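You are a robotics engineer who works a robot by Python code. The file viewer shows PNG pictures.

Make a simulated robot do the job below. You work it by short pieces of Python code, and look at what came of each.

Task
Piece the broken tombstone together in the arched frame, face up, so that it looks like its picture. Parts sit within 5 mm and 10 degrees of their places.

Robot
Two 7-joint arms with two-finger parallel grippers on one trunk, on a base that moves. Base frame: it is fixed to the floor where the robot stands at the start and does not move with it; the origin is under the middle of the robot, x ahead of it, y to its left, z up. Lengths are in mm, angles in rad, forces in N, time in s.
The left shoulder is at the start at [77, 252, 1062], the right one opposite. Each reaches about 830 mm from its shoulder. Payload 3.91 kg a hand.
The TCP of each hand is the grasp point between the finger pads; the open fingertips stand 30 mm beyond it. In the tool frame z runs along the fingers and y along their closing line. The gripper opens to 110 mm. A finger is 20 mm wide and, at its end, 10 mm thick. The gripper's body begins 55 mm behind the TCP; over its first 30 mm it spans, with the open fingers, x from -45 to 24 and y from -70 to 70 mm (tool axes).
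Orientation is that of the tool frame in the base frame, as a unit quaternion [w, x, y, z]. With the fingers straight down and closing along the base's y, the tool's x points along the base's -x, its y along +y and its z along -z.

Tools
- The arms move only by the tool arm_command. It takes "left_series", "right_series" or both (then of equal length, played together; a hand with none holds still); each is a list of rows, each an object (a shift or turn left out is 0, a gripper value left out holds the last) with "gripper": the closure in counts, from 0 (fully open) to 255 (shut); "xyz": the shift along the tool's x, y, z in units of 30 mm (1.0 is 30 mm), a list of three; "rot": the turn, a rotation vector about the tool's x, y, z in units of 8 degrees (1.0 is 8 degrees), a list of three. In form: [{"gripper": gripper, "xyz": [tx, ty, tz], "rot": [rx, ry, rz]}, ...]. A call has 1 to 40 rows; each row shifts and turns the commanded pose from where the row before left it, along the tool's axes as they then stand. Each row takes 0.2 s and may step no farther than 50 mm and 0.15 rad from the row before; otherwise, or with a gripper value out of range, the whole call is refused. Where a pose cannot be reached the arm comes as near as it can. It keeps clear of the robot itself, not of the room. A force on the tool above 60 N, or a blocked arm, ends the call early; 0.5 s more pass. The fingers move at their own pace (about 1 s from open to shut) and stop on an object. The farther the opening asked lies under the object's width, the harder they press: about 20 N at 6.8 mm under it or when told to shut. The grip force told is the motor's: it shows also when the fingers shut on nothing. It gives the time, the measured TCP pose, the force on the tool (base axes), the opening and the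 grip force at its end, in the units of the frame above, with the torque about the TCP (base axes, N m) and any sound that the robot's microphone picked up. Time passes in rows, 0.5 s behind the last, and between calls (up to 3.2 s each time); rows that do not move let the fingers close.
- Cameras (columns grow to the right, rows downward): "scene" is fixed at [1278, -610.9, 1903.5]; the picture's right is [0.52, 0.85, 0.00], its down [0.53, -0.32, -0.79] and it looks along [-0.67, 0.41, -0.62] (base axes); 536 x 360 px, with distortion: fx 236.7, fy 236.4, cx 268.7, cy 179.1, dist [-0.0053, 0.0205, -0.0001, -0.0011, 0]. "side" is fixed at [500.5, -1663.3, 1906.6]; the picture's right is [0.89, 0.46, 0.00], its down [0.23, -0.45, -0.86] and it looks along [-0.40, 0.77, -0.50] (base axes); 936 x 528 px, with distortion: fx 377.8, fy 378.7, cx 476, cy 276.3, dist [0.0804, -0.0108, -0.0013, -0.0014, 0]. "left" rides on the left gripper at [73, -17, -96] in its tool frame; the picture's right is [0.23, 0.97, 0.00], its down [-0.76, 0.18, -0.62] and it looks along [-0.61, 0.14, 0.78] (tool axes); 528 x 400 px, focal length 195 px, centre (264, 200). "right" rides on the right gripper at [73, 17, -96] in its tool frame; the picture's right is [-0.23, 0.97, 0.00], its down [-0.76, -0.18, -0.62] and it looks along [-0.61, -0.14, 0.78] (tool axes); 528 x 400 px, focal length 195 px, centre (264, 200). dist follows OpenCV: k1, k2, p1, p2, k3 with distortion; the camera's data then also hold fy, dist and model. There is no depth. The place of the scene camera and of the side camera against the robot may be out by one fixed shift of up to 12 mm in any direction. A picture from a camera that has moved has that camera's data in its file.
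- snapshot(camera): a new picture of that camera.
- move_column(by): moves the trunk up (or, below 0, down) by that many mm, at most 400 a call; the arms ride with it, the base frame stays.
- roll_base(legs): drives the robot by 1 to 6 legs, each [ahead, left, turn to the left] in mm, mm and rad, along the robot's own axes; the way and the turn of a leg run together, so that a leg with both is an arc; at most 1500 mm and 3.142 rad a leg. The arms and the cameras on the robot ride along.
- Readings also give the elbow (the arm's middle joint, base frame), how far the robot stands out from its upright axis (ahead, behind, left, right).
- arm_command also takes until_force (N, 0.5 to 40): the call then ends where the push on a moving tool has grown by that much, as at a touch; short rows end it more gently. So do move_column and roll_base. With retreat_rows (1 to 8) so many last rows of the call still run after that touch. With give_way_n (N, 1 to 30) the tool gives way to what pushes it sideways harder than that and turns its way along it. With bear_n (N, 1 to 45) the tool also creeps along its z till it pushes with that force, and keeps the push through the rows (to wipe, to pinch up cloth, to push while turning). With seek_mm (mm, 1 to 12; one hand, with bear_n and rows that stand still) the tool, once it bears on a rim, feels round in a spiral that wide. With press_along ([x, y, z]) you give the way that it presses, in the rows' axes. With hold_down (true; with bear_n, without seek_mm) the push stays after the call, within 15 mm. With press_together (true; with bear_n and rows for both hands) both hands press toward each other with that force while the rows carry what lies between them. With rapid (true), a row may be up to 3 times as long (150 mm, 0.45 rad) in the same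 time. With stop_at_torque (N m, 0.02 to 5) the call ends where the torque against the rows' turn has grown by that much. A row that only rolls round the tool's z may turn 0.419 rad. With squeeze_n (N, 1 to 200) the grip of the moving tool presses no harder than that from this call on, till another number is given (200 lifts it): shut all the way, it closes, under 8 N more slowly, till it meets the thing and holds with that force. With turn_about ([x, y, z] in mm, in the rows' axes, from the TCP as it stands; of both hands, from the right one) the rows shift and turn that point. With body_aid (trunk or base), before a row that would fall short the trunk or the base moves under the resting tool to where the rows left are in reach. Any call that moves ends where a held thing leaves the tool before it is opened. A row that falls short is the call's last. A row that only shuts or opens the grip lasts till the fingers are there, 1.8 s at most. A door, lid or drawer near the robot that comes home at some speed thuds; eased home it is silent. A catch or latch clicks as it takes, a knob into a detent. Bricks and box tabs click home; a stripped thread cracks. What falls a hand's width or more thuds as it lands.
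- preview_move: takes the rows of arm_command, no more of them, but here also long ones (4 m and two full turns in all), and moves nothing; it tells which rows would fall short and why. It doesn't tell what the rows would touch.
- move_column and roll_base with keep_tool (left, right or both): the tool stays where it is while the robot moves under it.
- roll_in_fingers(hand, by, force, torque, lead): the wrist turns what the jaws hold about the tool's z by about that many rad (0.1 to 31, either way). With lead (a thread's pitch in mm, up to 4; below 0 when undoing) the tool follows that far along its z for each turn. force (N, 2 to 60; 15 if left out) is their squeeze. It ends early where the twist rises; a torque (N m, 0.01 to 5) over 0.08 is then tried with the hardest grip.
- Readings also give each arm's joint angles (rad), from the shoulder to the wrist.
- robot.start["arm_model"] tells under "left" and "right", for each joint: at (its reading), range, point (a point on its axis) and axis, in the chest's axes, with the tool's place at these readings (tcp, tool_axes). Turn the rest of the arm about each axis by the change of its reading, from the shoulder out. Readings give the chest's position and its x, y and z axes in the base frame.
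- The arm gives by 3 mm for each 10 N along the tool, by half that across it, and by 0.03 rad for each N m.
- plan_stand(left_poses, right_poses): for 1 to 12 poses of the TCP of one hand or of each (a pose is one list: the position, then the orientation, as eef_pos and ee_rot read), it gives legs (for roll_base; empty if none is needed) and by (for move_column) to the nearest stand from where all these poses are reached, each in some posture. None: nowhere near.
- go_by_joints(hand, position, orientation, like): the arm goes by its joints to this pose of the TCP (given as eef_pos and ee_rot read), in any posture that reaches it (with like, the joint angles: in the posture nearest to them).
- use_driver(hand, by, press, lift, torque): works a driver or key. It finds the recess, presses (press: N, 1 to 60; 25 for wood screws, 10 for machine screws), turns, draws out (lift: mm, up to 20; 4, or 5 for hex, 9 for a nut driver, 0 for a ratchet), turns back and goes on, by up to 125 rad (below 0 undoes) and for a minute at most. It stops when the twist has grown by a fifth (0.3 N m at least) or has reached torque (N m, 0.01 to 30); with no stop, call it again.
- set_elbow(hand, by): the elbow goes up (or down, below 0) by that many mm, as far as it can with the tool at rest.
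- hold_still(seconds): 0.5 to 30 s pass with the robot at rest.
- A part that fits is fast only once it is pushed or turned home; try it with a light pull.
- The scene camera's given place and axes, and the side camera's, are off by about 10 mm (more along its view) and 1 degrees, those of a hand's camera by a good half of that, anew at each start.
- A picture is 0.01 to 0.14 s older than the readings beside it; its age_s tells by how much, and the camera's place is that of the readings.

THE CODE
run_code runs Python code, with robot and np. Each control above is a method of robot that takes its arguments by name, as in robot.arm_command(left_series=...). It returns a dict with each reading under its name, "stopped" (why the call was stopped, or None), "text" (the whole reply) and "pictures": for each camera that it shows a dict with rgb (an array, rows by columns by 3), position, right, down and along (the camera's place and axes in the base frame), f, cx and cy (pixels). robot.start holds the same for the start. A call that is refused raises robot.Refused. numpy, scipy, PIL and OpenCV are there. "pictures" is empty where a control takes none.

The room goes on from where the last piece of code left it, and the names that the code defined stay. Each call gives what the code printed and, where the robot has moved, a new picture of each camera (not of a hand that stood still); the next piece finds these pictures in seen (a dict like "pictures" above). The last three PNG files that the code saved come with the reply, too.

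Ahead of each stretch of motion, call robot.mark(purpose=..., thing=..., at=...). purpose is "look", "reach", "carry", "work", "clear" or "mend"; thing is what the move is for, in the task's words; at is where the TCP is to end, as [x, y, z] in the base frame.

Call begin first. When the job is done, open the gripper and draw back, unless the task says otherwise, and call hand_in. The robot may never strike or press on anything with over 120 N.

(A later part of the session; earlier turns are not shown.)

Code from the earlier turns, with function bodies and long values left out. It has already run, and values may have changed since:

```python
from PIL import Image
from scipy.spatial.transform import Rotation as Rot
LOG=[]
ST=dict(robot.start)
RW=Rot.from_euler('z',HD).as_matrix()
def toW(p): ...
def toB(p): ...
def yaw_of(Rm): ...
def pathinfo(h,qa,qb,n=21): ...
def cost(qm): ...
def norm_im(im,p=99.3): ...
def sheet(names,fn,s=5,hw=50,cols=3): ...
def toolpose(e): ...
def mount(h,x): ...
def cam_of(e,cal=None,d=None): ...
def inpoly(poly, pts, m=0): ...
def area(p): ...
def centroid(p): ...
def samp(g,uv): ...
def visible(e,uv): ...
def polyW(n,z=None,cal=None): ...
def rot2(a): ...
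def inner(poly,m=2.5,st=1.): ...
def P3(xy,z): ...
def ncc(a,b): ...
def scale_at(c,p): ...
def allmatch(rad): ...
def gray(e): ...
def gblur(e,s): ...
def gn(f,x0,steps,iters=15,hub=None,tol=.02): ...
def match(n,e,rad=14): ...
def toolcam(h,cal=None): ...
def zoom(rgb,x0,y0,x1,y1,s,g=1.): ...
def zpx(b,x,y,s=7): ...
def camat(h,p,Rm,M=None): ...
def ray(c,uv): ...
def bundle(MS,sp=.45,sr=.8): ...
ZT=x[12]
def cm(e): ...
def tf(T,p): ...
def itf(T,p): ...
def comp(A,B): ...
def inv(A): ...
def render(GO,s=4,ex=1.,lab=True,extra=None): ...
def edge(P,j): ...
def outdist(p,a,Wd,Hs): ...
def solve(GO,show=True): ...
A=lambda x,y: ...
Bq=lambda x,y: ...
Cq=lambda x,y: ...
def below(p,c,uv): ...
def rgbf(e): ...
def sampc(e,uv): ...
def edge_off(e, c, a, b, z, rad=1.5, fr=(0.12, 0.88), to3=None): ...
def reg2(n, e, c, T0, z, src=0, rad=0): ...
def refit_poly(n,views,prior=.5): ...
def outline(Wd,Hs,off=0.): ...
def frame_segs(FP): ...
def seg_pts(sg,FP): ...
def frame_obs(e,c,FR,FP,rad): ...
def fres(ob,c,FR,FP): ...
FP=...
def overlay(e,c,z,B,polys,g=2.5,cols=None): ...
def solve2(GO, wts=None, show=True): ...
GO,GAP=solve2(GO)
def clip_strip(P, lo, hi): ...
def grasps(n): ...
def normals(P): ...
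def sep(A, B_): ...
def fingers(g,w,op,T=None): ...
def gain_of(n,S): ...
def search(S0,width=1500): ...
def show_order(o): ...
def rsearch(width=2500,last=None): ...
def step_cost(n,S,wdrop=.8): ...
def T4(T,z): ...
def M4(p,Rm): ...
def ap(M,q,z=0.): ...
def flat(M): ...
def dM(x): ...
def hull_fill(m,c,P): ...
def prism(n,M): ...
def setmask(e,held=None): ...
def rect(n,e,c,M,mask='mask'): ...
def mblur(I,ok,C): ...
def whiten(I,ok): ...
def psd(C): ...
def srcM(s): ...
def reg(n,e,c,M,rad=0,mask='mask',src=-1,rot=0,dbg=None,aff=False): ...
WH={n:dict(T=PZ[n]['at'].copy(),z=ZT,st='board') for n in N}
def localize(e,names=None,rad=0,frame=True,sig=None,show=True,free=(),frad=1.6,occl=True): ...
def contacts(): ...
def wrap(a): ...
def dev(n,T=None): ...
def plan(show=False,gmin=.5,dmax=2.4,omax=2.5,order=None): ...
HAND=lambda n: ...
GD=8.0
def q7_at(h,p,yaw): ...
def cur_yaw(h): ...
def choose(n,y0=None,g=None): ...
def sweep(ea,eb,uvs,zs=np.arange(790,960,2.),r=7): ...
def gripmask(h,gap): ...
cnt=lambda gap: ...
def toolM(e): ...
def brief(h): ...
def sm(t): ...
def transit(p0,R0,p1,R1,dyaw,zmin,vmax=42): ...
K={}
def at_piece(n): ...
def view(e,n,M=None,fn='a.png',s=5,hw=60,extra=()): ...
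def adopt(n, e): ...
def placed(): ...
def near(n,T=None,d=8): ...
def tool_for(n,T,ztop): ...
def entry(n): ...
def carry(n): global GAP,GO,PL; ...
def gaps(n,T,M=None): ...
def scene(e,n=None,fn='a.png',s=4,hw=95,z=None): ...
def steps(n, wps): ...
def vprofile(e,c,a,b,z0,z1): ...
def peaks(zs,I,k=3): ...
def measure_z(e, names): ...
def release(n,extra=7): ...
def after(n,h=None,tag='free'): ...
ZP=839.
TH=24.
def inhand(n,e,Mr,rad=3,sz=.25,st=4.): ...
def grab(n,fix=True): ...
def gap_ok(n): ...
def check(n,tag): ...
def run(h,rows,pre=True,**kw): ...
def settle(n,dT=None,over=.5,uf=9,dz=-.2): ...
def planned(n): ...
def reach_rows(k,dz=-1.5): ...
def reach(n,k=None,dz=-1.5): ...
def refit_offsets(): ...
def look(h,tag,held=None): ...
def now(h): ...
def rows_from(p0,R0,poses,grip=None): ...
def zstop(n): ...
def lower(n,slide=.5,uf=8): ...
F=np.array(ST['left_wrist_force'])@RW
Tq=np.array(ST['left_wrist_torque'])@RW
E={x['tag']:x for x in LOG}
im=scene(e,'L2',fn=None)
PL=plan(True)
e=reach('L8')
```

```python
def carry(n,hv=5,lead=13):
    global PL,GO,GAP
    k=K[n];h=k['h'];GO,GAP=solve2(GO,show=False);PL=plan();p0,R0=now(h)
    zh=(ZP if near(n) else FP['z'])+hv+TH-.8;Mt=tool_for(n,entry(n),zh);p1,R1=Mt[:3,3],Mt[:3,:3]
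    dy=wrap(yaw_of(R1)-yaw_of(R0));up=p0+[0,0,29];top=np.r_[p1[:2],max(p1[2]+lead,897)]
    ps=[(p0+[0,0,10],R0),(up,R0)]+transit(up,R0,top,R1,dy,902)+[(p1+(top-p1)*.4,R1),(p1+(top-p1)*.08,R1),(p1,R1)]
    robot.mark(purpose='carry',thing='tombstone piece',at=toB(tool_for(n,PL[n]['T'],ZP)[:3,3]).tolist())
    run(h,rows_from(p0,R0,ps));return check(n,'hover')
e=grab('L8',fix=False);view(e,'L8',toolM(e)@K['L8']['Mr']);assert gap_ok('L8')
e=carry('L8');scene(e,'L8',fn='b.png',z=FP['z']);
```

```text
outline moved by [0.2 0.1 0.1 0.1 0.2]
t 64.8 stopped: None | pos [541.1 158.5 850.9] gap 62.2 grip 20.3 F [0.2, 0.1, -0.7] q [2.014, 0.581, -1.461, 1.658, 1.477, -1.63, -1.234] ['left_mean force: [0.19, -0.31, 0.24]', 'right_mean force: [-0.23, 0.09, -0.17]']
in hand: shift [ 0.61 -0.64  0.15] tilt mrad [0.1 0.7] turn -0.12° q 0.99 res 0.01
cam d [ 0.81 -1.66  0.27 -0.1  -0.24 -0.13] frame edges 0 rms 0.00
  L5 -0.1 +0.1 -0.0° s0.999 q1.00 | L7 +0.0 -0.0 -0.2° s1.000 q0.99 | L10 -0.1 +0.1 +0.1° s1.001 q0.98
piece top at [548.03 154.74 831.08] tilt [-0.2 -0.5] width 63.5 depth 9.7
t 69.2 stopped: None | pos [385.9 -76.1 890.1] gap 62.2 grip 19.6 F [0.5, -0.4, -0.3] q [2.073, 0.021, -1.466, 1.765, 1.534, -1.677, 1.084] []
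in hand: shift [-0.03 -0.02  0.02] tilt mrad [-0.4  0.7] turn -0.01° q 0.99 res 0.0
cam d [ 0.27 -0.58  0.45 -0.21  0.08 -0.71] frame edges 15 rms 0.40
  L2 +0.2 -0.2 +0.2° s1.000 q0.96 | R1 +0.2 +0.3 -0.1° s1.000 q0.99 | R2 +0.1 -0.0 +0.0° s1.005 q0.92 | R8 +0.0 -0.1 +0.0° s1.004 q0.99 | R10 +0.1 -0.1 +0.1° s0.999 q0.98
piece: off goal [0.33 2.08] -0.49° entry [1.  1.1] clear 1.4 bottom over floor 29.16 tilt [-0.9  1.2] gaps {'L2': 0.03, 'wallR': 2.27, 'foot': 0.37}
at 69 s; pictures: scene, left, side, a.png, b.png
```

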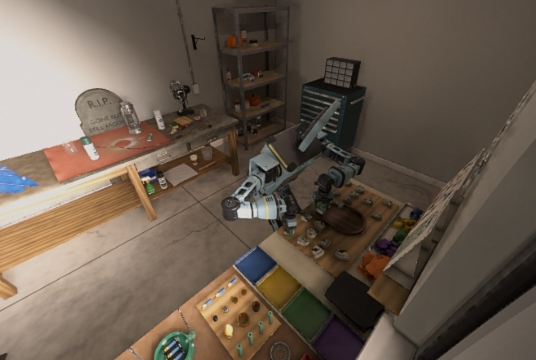

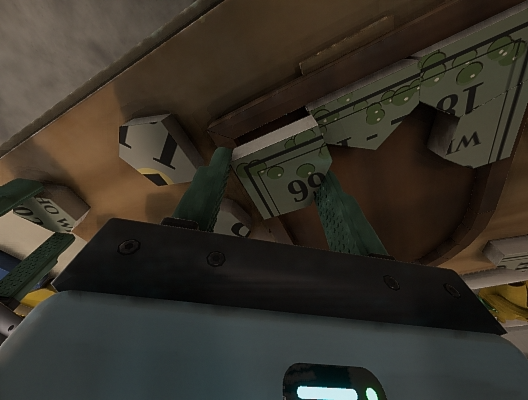

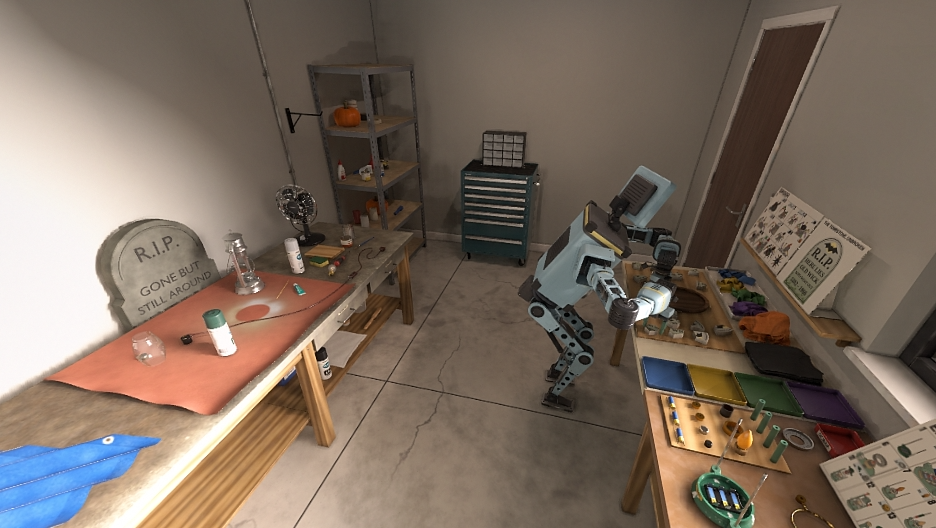

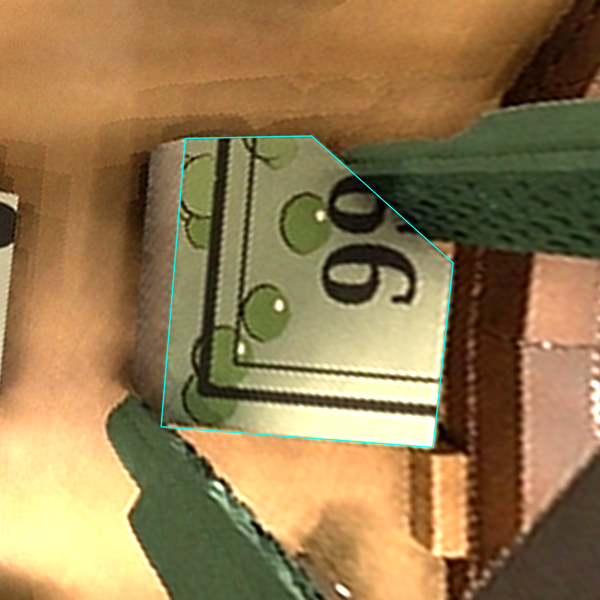

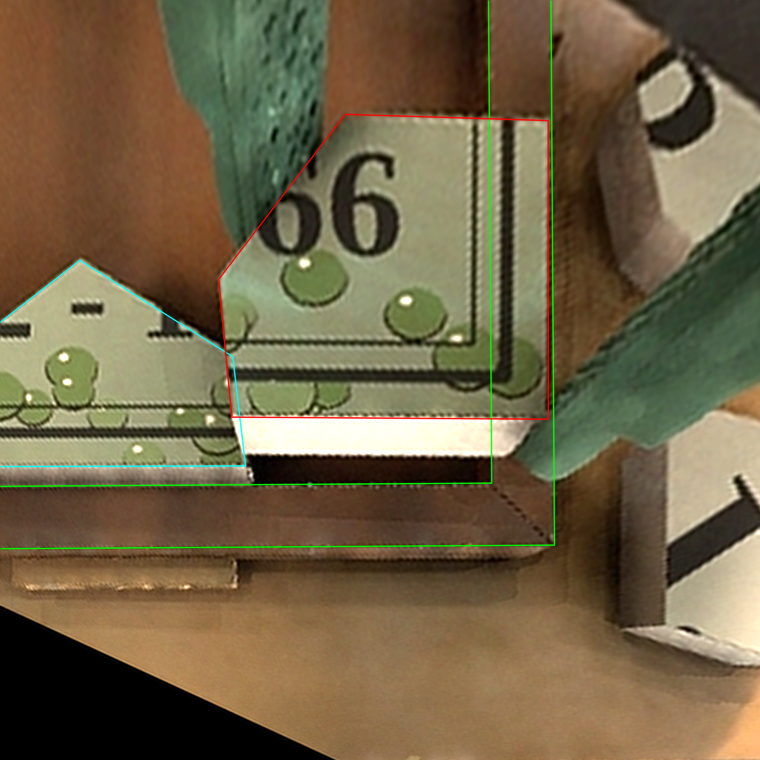

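```python
PL['L8']['off']=np.array([2.3,1.05])
print(gaps('L8',entry('L8')))
e=lower('L8',slide=.4);scene(e,'L8');
```

```text
{'L2': 1.47, 'wallR': 1.35, 'foot': 2.57}
t 71.3 stopped: None | pos [388.  -77.3 861.5] gap 62.2 grip 19.9 F [0.8, -1.0, 0.0] q [2.054, 0.024, -1.517, 1.759, 1.503, -1.632, 1.094] []
aimed at [1.38 0.63] 2.6
in hand: shift [-0.03 -0.02  0.02] tilt mrad [-0.2  0.3] turn 0.00° q 0.99 res 0.0
cam d [-0.69 -0.38  0.51 -0.08  0.45 -1.05] frame edges 13 rms 0.43
  L2 +0.2 -0.2 +0.2° s1.000 q0.97 | R1 +0.3 +0.4 -0.2° s1.000 q0.99 | R2 +0.2 -0.1 +0.1° s1.004 q0.97 | R8 +0.0 -0.2 -0.1° s1.001 q0.99 | R10 +0.1 -0.2 +0.1° s0.999 q0.98
piece: off goal [2.14 1.37] 0.48° entry [2.3 1. ] clear 1.4 bottom over floor 2.61 tilt [-1.5  1. ] gaps {'L2': 1.32, 'wallR': 1.45, 'foot': 2.44}
at 71 s; pictures: scene, left, side, a.png
```

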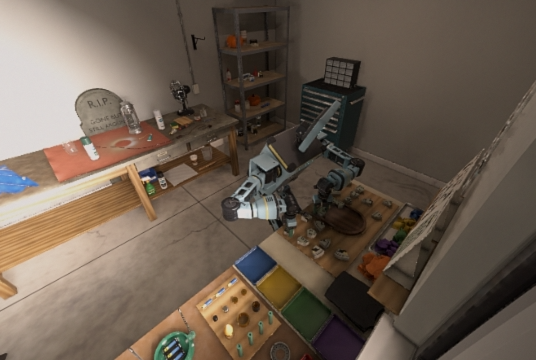

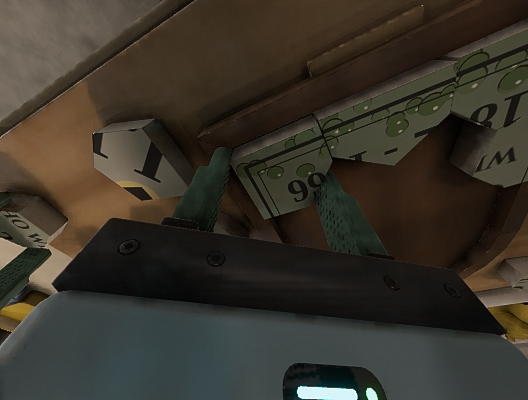

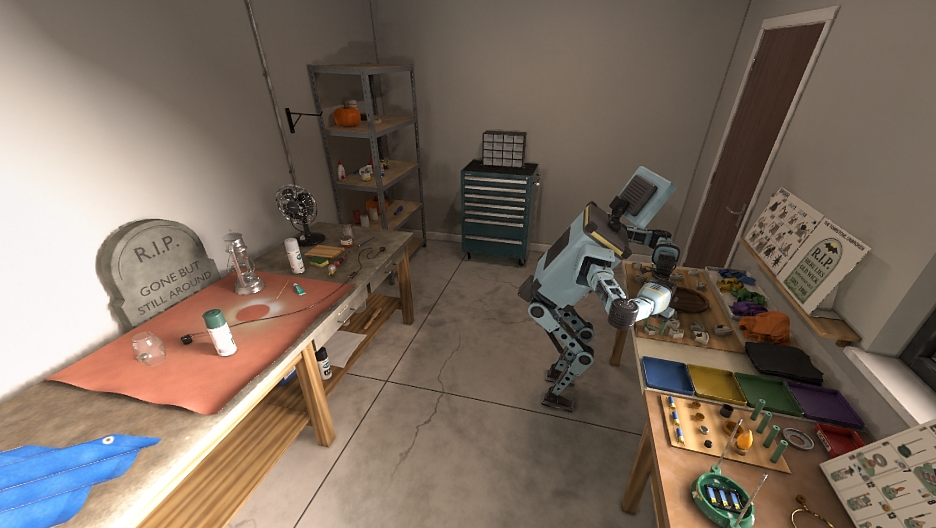

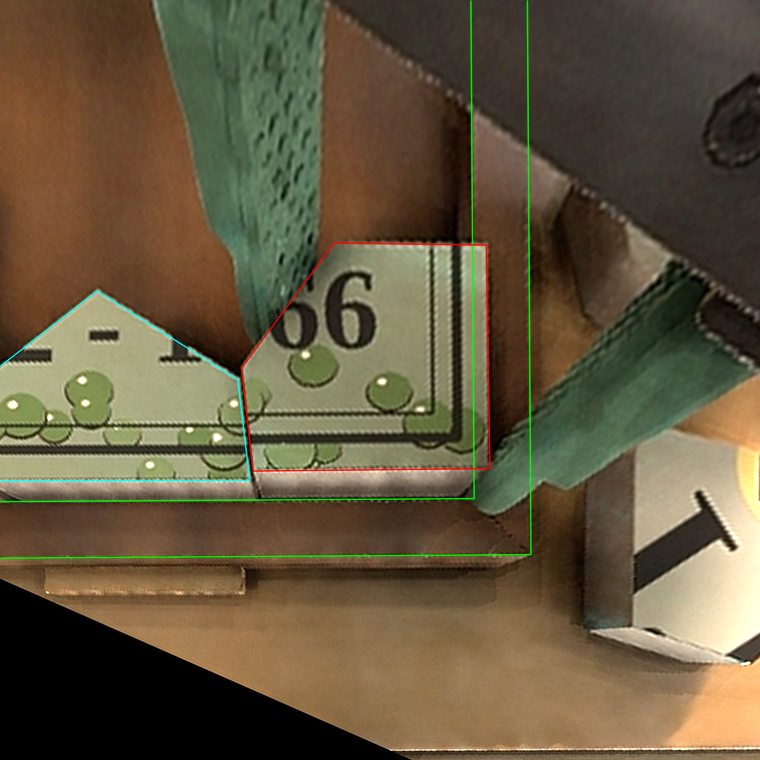

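```python
def settle(n,dT=None,over=.6,uf=9,dz=-.2):
    k=K[n];d=PL[n]['T']-k['T'] if dT is None else np.array(dT,float);L=np.linalg.norm(d[:2])
    if L>.3: d[:2]*=1+over/L
    p0,R0=now(k['h']);Rz=Rot.from_euler('z',d[2]).as_matrix();c=np.r_[k['T'][:2],p0[2]];p1=c+Rz@(p0-c)+np.r_[d[:2],0];R1=Rz@R0
    z1=min(0,(ZP+(30-k['Mr'][2,3])+1.0 if k['drop'] else ZP+dz)-k['z'])
    ps=[(p1+[0,0,z1*.1],R1),(p1+[0,0,z1*.35],R1),(p1+[0,0,z1],R1)]
    robot.mark(purpose='carry',thing='tombstone piece',at=toB(ps[-1][0]).tolist())
    run(k['h'],rows_from(p0,R0,ps),pre=False,until_force=uf);print('asked',d[:2].round(2),'%.2f°'%np.degrees(d[2]),round(z1,1));return check(n,'set')
e=settle('L8');scene(e,'L8');
```

```text
t 72.2 stopped: None | pos [384.7 -80.3 860.7] gap 62.2 grip 20.2 F [1.1, 3.7, 4.2] q [2.051, 0.017, -1.52, 1.761, 1.496, -1.63, 1.096] []
asked [-2.65 -1.7 ] -0.48° -2.8
in hand: shift [-0.02 -0.01  0.03] tilt mrad [-0.   0.8] turn -0.01° q 0.99 res 0.0
cam d [ 0.08 -0.59  0.88 -0.79  0.63 -1.07] frame edges 10 rms 0.43
  L2 +0.2 -0.3 +0.2° s1.002 q0.97 | R1 +0.2 +0.3 -0.1° s1.000 q0.99 | R2 +0.2 +0.0 +0.2° s0.999 q0.96 | R8 +0.0 -0.2 +0.2° s1.007 q0.99 | R10 +0.1 -0.2 +0.0° s1.000 q0.98
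piece: off goal [-0.63 -0.38] 0.13° entry [2.3 1. ] clear 1.4 bottom over floor 0.50 tilt [-2.1  0.3] gaps {'L2': 2.62, 'wallR': -0.12, 'foot': -0.31}
at 72 s; pictures: scene, side, a.png
```

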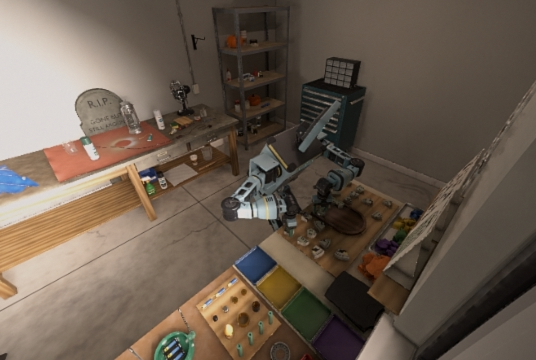

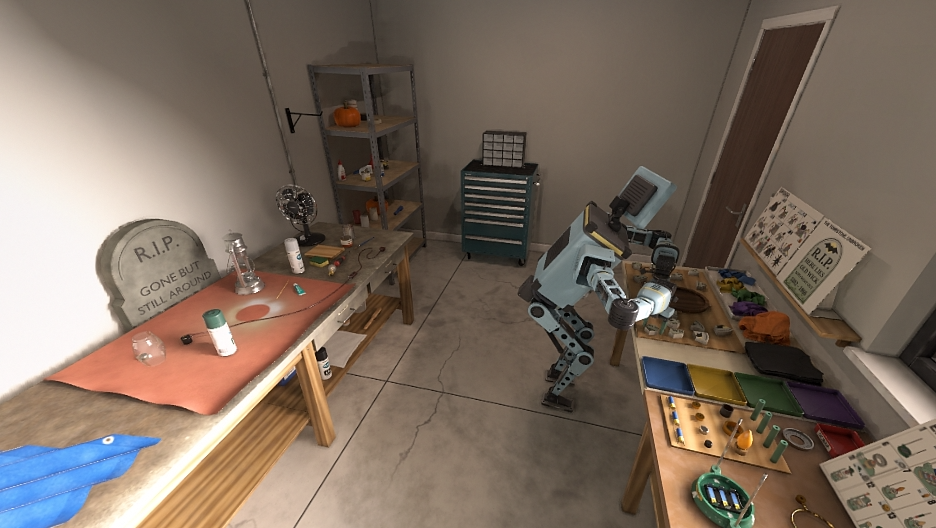

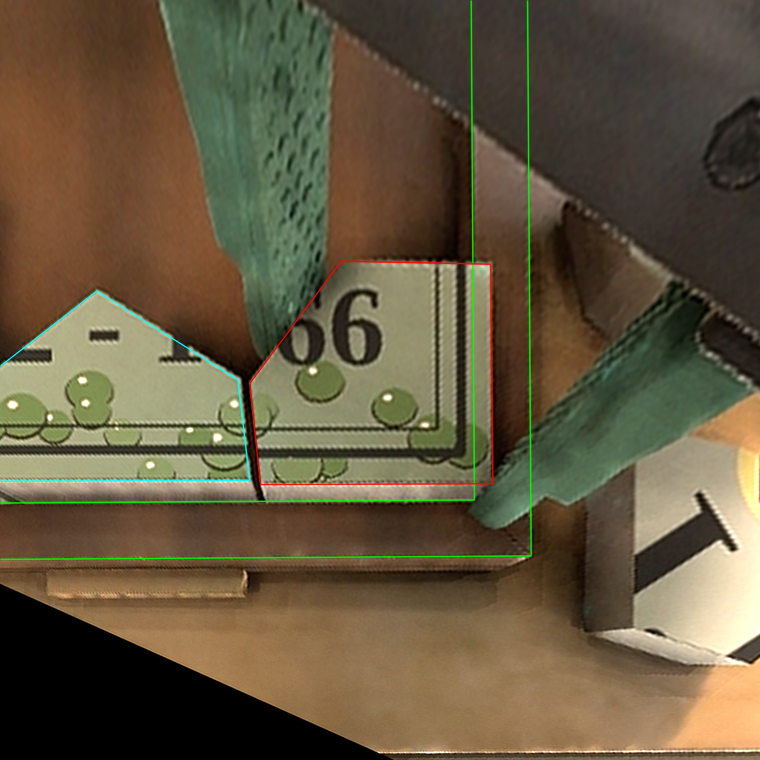

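```python
e=release('L8');im=scene(e,'L8',fn=None);PL=plan()
e=reach('L1',planned('L1'),dz=-.3);Image.fromarray(np.hstack([im,view(e,'L1',fn=None,s=4,hw=95)])).save('a.png')
```

```text
t 74.1 stopped: None | pos [386.1 -79.3 886.2] gap 69.6 grip 0.2 F [1.0, -0.1, 0.2] q [2.084, 0.016, -1.477, 1.761, 1.539, -1.667, 1.098] []
cam d [-0.29 -0.69  1.16 -1.36  0.63 -2.1 ] frame edges 17 rms 0.38
  L2 +0.2 -0.4 +0.2° s1.002 q0.97 | L8 +0.3 -0.1 +0.1° s1.002 q0.99 | R1 +0.3 +0.2 -0.1° s1.000 q0.99 | R2 +0.3 +0.2 +0.1° s0.999 q0.91 | R8 +0.1 -0.2 +0.1° s1.004 q0.99 | R10 +0.1 -0.3 +0.1° s1.001 q0.98
L8 from its place [-0.36 -0.58] 0.22° gaps {'L2': 2.29, 'wallR': -0.28, 'foot': 0.01} height {'L2': (838.9, array([-4., -7.])), 'L8': (839.2, array([0., 1.]))}
L1 yaw 0.32 -> 1.02 A 0 -5.0 drop
t 77.7 stopped: None | pos [351.8 307.6 853.9] gap 64.2 grip 0.0 F [0.2, -0.5, -0.2] q [1.957, 1.321, -1.435, 2.424, 1.51, -1.578, 1.415] []
cam d [ 0.25 -0.05  0.22 -0.18 -0.08  0.11] frame edges 0 rms 0.00
  L1 -0.1 +0.2 +0.0° s1.002 q0.99 | L6 -0.1 +0.0 -0.1° s1.001 q0.99
grip point in tool axes [0.47 0.51 0.65] turn -0.1° tilt [-2.5 -0.1] tool [352.3 307.5 853.7] aim [351.9 307.7 853.1]
at 78 s; pictures: scene, left, side, a.png
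```

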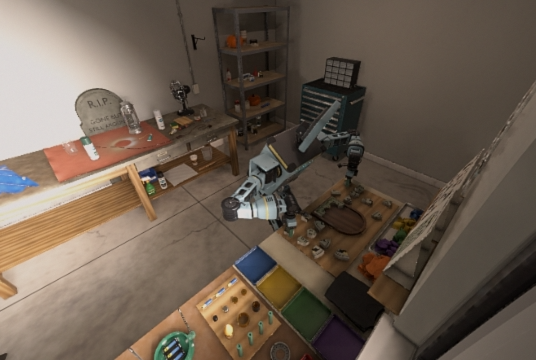

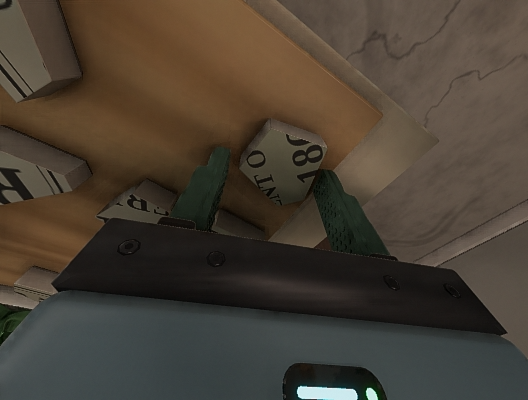

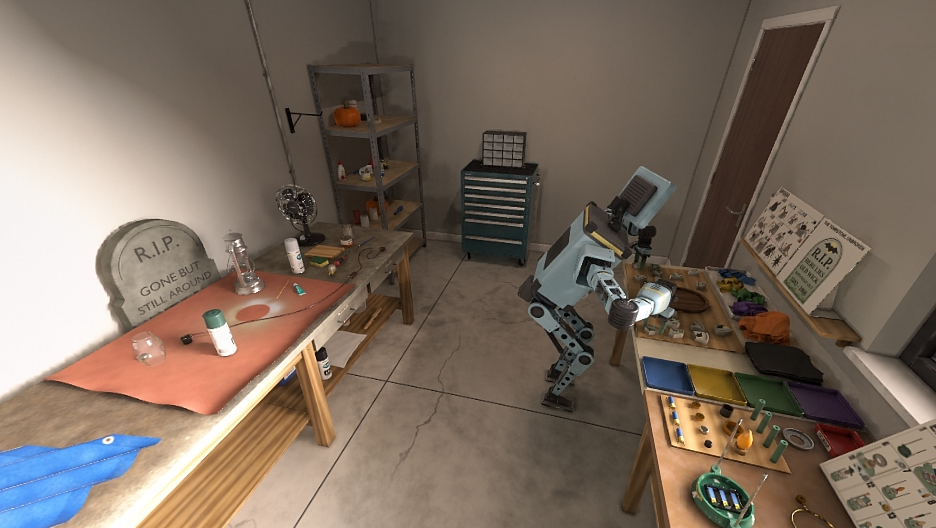

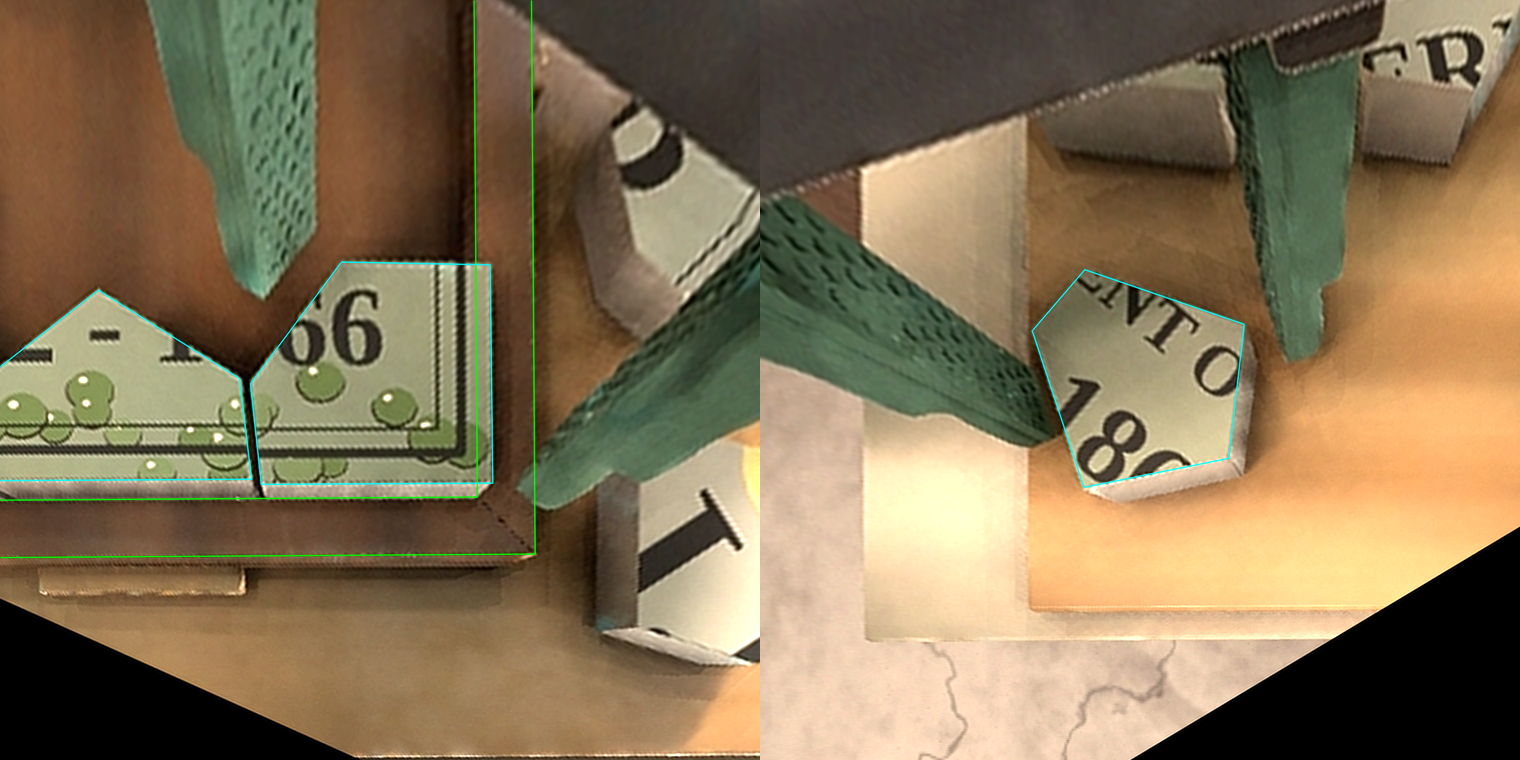

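```python
def grab(n,dz=None,dxy=False):
    k=K[n];h=k['h'];e0=k['e0'];adopt(n,e0);Mr=np.linalg.inv(toolM(e0))@T4(WH[n]['T'],ZT)
    rows=[];d=k['rel'][:3,3]-[0,0,30-GD];depth=GD-d[2]
    if dz is None: dz=7.5-depth if depth<6.3 else 0
    if dz or dxy:
        d=np.array([d[0]*dxy,d[1]*dxy,dz]);rows=[{'xyz':[float(v) for v in d/30]}];Mr=M4(-d,np.eye(3))@Mr
    robot.mark(purpose='reach',thing='tombstone piece',at=toB(k['p']).tolist())
    run(h,rows+[{'gripper':255}],pre=False);k.pop('Mr0',None)
    e=look(h,n+'-shut');WH[n]['st']='held';setmask(e,(n,Mr));localize(e,frame=False)
    k['Mr']=k['Mr0']=inhand(n,e,Mr,sz=.4);setmask(e,(n,k['Mr']))
    M=toolM(e)@k['Mr'];print('piece top at',M[:3,3].round(2),'tilt',(M[:2,2]*1000).round(1),'width',round(k['g']['w'],1),'depth %.1f'%(30-k['Mr'][2,3]));return e
at_piece('R2');e=grab('R2');view(e,'R2',toolM(e)@K['R2']['Mr']);assert gap_ok('R2')
e=carry('R2');scene(e,'R2',fn='b.png');
```

```text
cam d [ 0.27 -0.43  0.07 -0.02 -0.06 -0.11] frame edges 0 rms 0.00
  R2 +0.1 +0.1 +0.0° s1.001 q0.99 | R5 -0.1 +0.1 -0.1° s1.002 q0.99
grip point in tool axes [-0.26 -1.49  2.44] turn 0.2° tilt [-0.3  0.2] tool [ 352.3 -324.6  855.5] aim [ 351.  -324.2  853.1]
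outline moved by [0.  0.  0.1 0.4 0.  0.1]
t 78.8 stopped: None | pos [ 351.9 -325.1  856.3] gap 51.0 grip 19.8 F [0.6, 0.6, 0.2] q [1.995, 1.382, -1.475, 2.412, -1.62, 1.562, 0.068] []
cam d [ 0.28  0.08  0.08  0.01 -0.04  0.02] frame edges 0 rms 0.00
  R5 -0.1 -0.0 +0.1° s1.000 q0.99
in hand: shift [ 1.58 -0.76 -0.1 ] tilt mrad [-1.  -1.9] turn 0.76° q 0.98 res 0.02
piece top at [ 351.97 -323.46  830.83] tilt [-0.3 -0.1] width 51.3 depth 7.4
t 82.6 stopped: None | pos [421.   21.5 888.7] gap 51.0 grip 19.4 F [0.3, 0.7, -0.6] q [2.122, 0.192, -1.504, 1.819, -1.571, 1.635, 1.848] []
in hand: shift [-0.02 -0.03 -0.08] tilt mrad [-3.2  0.2] turn 0.06° q 0.98 res 0.03
cam d [ 0.76  0.77 -0.07 -1.52  0.49 -0.42] frame edges 15 rms 0.34
  L4 +0.0 +0.0 +0.0° s0.996 q0.98 | L5 +0.1 +0.1 -0.1° s0.997 q0.99 | L6 +0.1 +0.1 -0.0° s1.004 q0.99 | L8 -0.3 -0.1 -0.0° s1.000 q0.99 | R1 +0.2 +0.2 -0.0° s0.998 q0.99 | R8 -0.3 -0.4 +0.1° s1.000 q0.99 | R10 -0.3 -0.4 +0.1° s0.995 q0.94
piece: off goal [ 3.54 -0.5 ] 0.11° entry [ 2.5 -1.6] clear 1.5 bottom over floor 27.07 tilt [-2.8  4. ] gaps {'L2': 2.88, 'R8': 0.31, 'R10': 3.46}
at 83 s; pictures: scene, right, side, a.png, b.png
```

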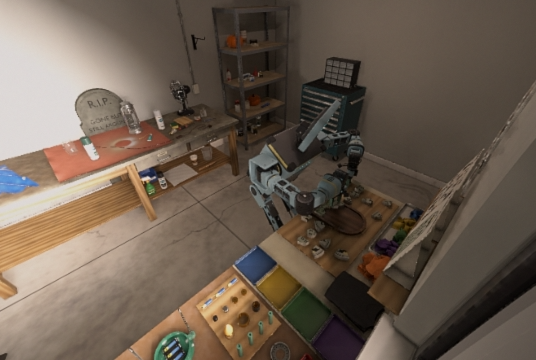

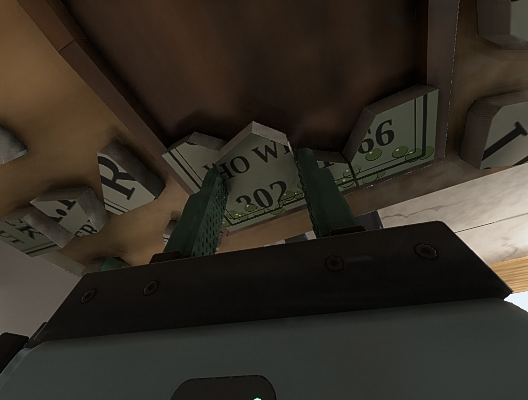

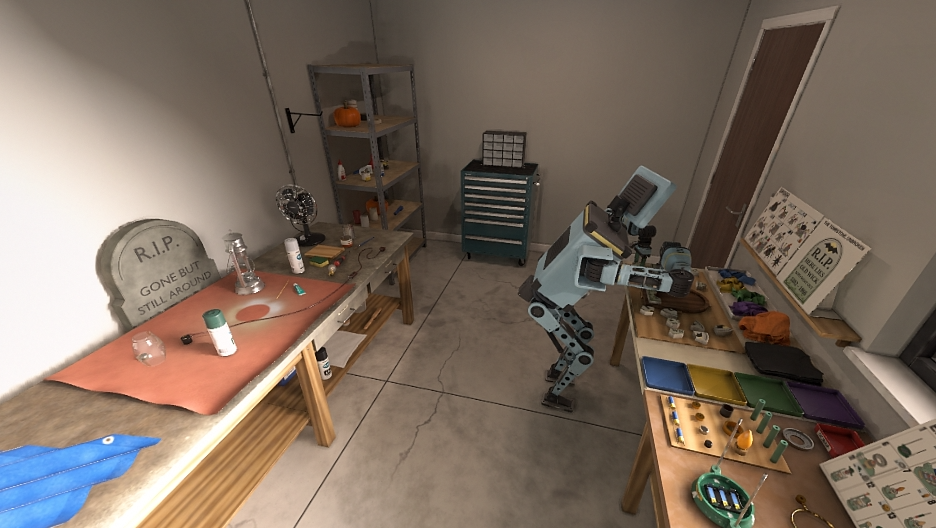

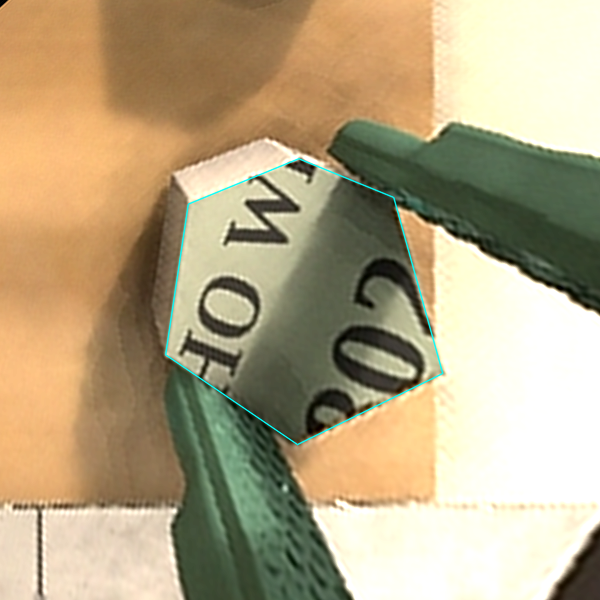

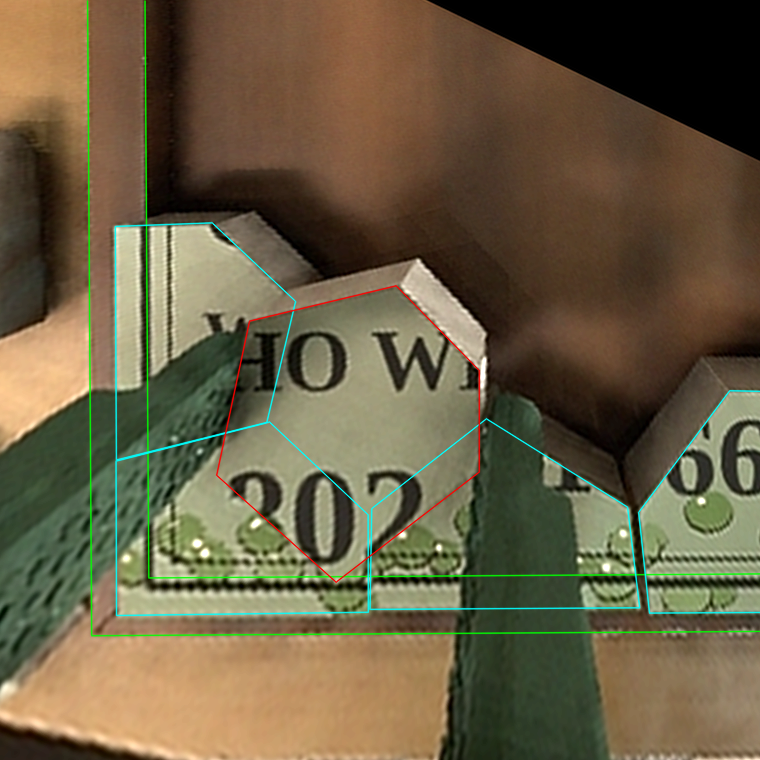

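```python
plan.__defaults__=(False,.5,2.4,4.5,None)
PL=plan();print(PL['R2'],gaps('R2',entry('R2')),gaps('R2',PL['R2']['T']))
e=lower('R2',slide=.55);scene(e,'R2');
```

```text
{'T': array([421.30442657,  23.60399677,  -1.1722001 ]), 'd': array([0.18187223, 1.01020506, 0.00809396]), 'off': array([ 4.23733618, -2.71569032]), 'c': np.float64(2.2)} {'L2': 2.05, 'R8': 2.34, 'R10': 5.49} {'L2': 0.36, 'R8': 0.59, 'R10': 0.53}
t 84.4 stopped: None | pos [419.   22.  873.3] gap 51.0 grip 19.9 F [-0.3, -0.7, -0.6] q [2.094, 0.194, -1.529, 1.827, -1.604, 1.616, 1.855] []
aimed at [ 1.91 -1.22] 9.8
in hand: shift [-0.02 -0.04 -0.08] tilt mrad [-3.   0.5] turn 0.05° q 0.98 res 0.02
cam d [ 0.23  0.13  0.67 -0.56  0.07  0.76] frame edges 9 rms 0.29
  L4 +0.1 +0.0 -0.1° s0.996 q0.98 | L5 +0.1 +0.1 -0.1° s0.996 q0.99 | L6 +0.2 +0.1 -0.1° s1.004 q0.99 | L8 -0.1 +0.0 +0.0° s0.999 q0.99 | R8 -0.2 -0.5 +0.3° s0.999 q0.97 | R10 -0.1 -0.4 +0.1° s0.998 q0.96
piece: off goal [ 1.4  -0.54] 0.07° entry [ 4.2 -2.7] clear 2.2 bottom over floor 9.85 tilt [-1.8  4.2] gaps {'L2': 1.15, 'R8': 0.8, 'R10': 1.9}
at 84 s; pictures: scene, right, side, a.png
```

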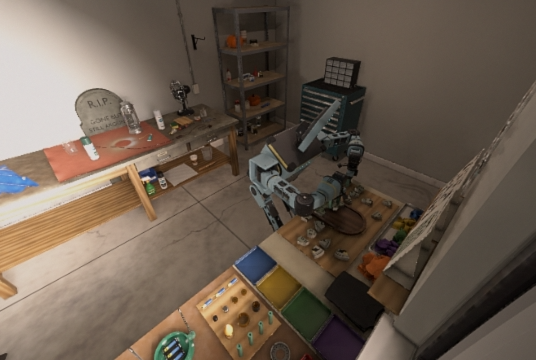

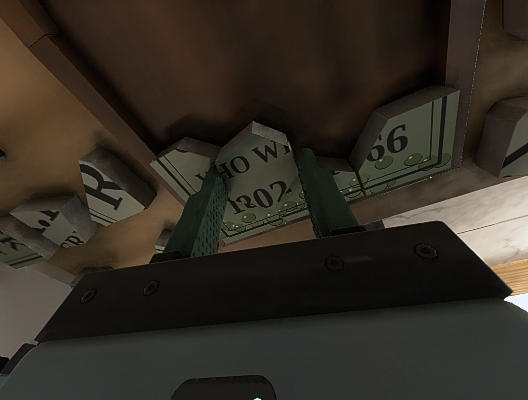

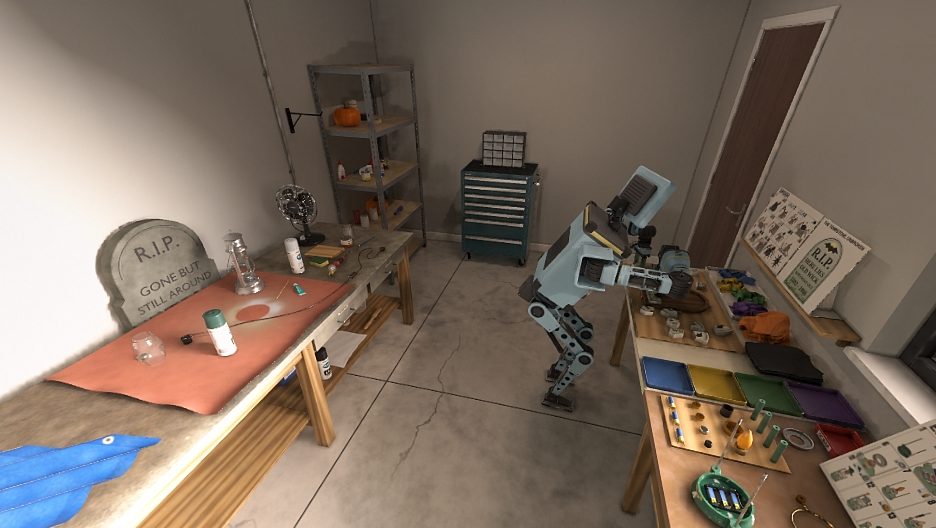

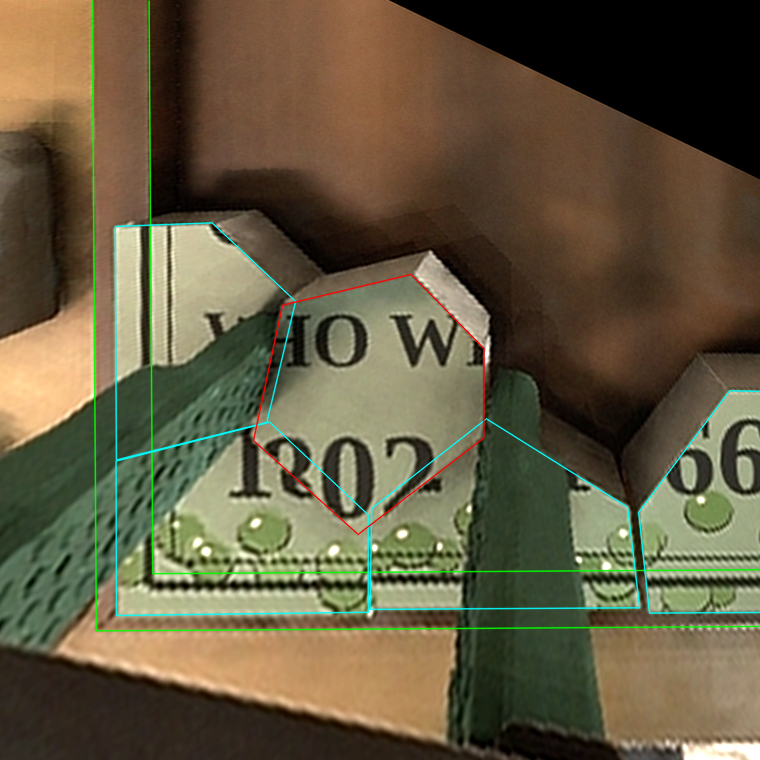

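```python
e=settle('R2',dT=[-2.1,.5,0],over=.3);scene(e,'R2');
```

```text
t 85.2 stopped: None | pos [417.   22.1 871.6] gap 51.0 grip 20.4 F [-0.3, 1.0, 0.2] q [2.094, 0.195, -1.529, 1.836, -1.604, 1.614, 1.861] []
asked [-2.39  0.57] 0.00° -1.5
in hand: shift [-0.02 -0.03 -0.08] tilt mrad [-3.4  0.7] turn 0.06° q 0.98 res 0.02
cam d [ 0.8   1.61  0.27 -0.83 -0.11  0.15] frame edges 9 rms 0.30
  L4 -0.0 +0.1 -0.0° s0.998 q0.98 | L5 +0.0 +0.1 -0.1° s0.997 q0.99 | L6 +0.1 +0.1 -0.1° s1.005 q0.99 | L8 -0.1 -0.0 +0.1° s1.000 q0.99 | R8 +0.0 -0.5 +0.2° s0.992 q0.95 | R10 -0.2 -0.4 +0.0° s1.000 q0.95
piece: off goal [-0.95 -0.89] 0.17° entry [ 4.2 -2.7] clear 2.2 bottom over floor 9.19 tilt [-0.   3.1] gaps {'L2': -0.89, 'R8': 1.61, 'R10': 0.41}
at 85 s; pictures: scene, side, a.png
```

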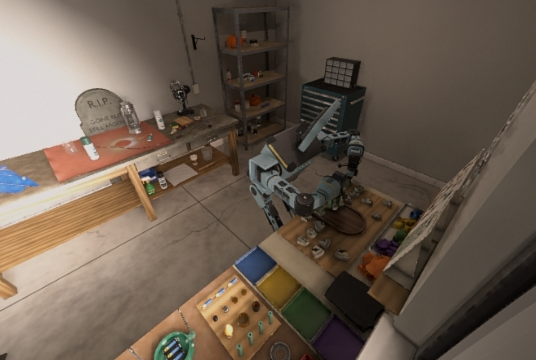

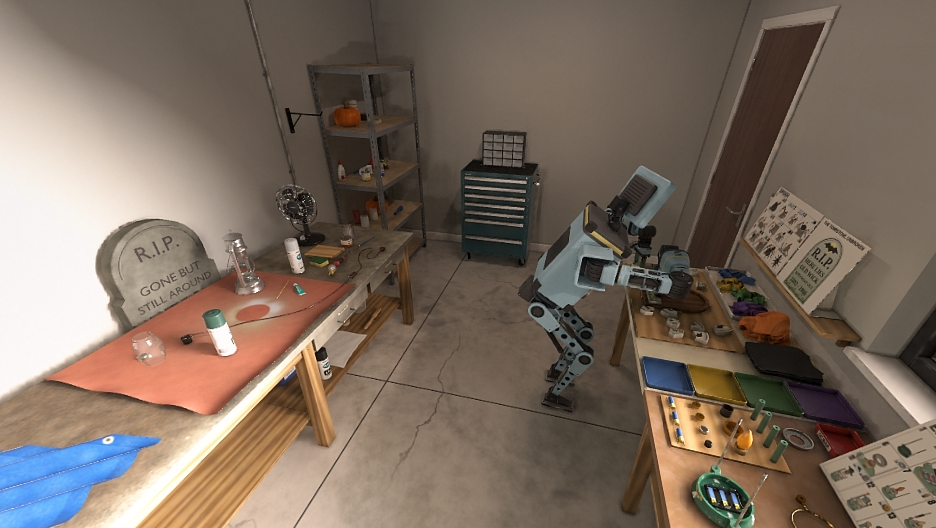

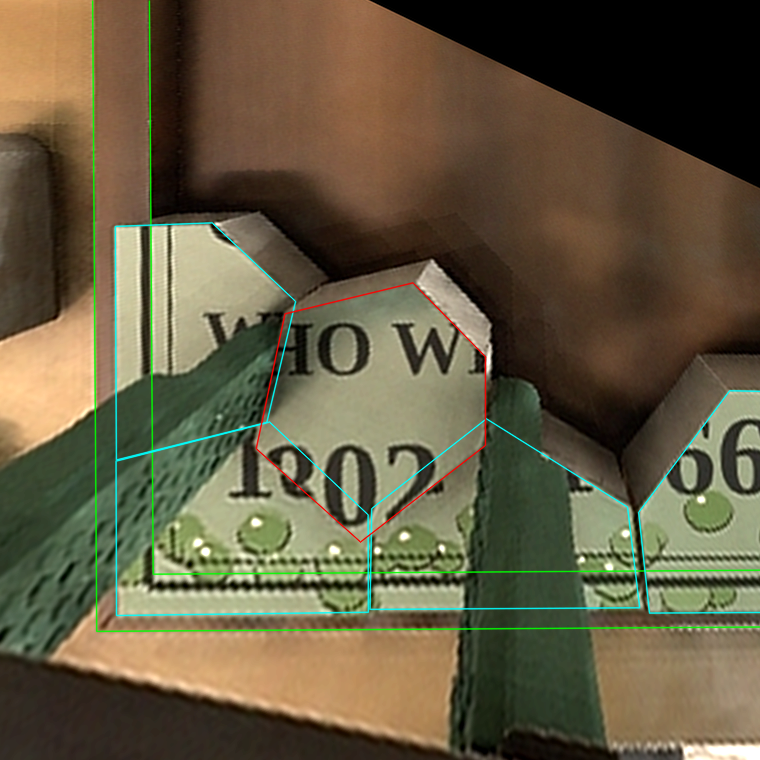

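```python
e=release('R2');scene(e,'R2');print(ST['text'][-400:])
```

```text
t 86.6 stopped: None | pos [417.7  21.  900.9] gap 57.9 grip 0.1 F [-0.4, -0.2, 0.2] q [2.133, 0.197, -1.485, 1.831, -1.552, 1.651, 1.862] []
cam d [-0.36  0.8  -0.94  0.31  0.05  0.58] frame edges 15 rms 0.29
  L2 -1.0 -0.3 +0.1° s1.003 q0.93 | L4 +0.1 -0.1 -0.0° s0.997 q0.97 | L5 +0.1 +0.1 -0.1° s0.998 q0.99 | L6 +0.1 +0.1 +0.0° s1.003 q0.99 | L8 -0.4 -0.2 +0.2° s1.001 q0.99 | R1 -0.0 +0.1 -0.0° s1.003 q0.99 | R2 -0.0 +0.2 -0.5° s1.000 q0.99 | R8 -0.3 -0.4 +0.0° s1.003 q0.99 | R10 -0.3 -0.4 +0.1° s1.000 q0.96
R2 from its place [-0.77  0.3 ] 0.14° gaps {'L2': 0.05, 'R8': 1.16, 'R10': 0.36} height {'L2': (838.4, array([10.,  5.])), 'R2': (839.0, array([-4., -2.])), 'R8': (839.9, array([-6., -3.])), 'R10': (838.7, array([ 5., -0.]))}
 0.197, -1.485, 1.831, -1.552, 1.651, 1.862]
right_elbow: [618.3, 0.1, 1064.7]
right joints allow a turn about the tool's z of: [1.047, -4.712]
trunk travel left (down, up): [-322.0, 192.0]
robot x, y, heading: [159.2, 188.9, 0.226]
stands out: [514.0, 312.0, 633.0, 342.0]
chest position: [215.8, 201.8, 1072.5]
chest axes: [[0.824, 0.1895, -0.534], [-0.2241, 0.9746, 0.0], [0.5204, 0.1197, 0.8455]]
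at 87 s; pictures: scene, right, side, a.png
```

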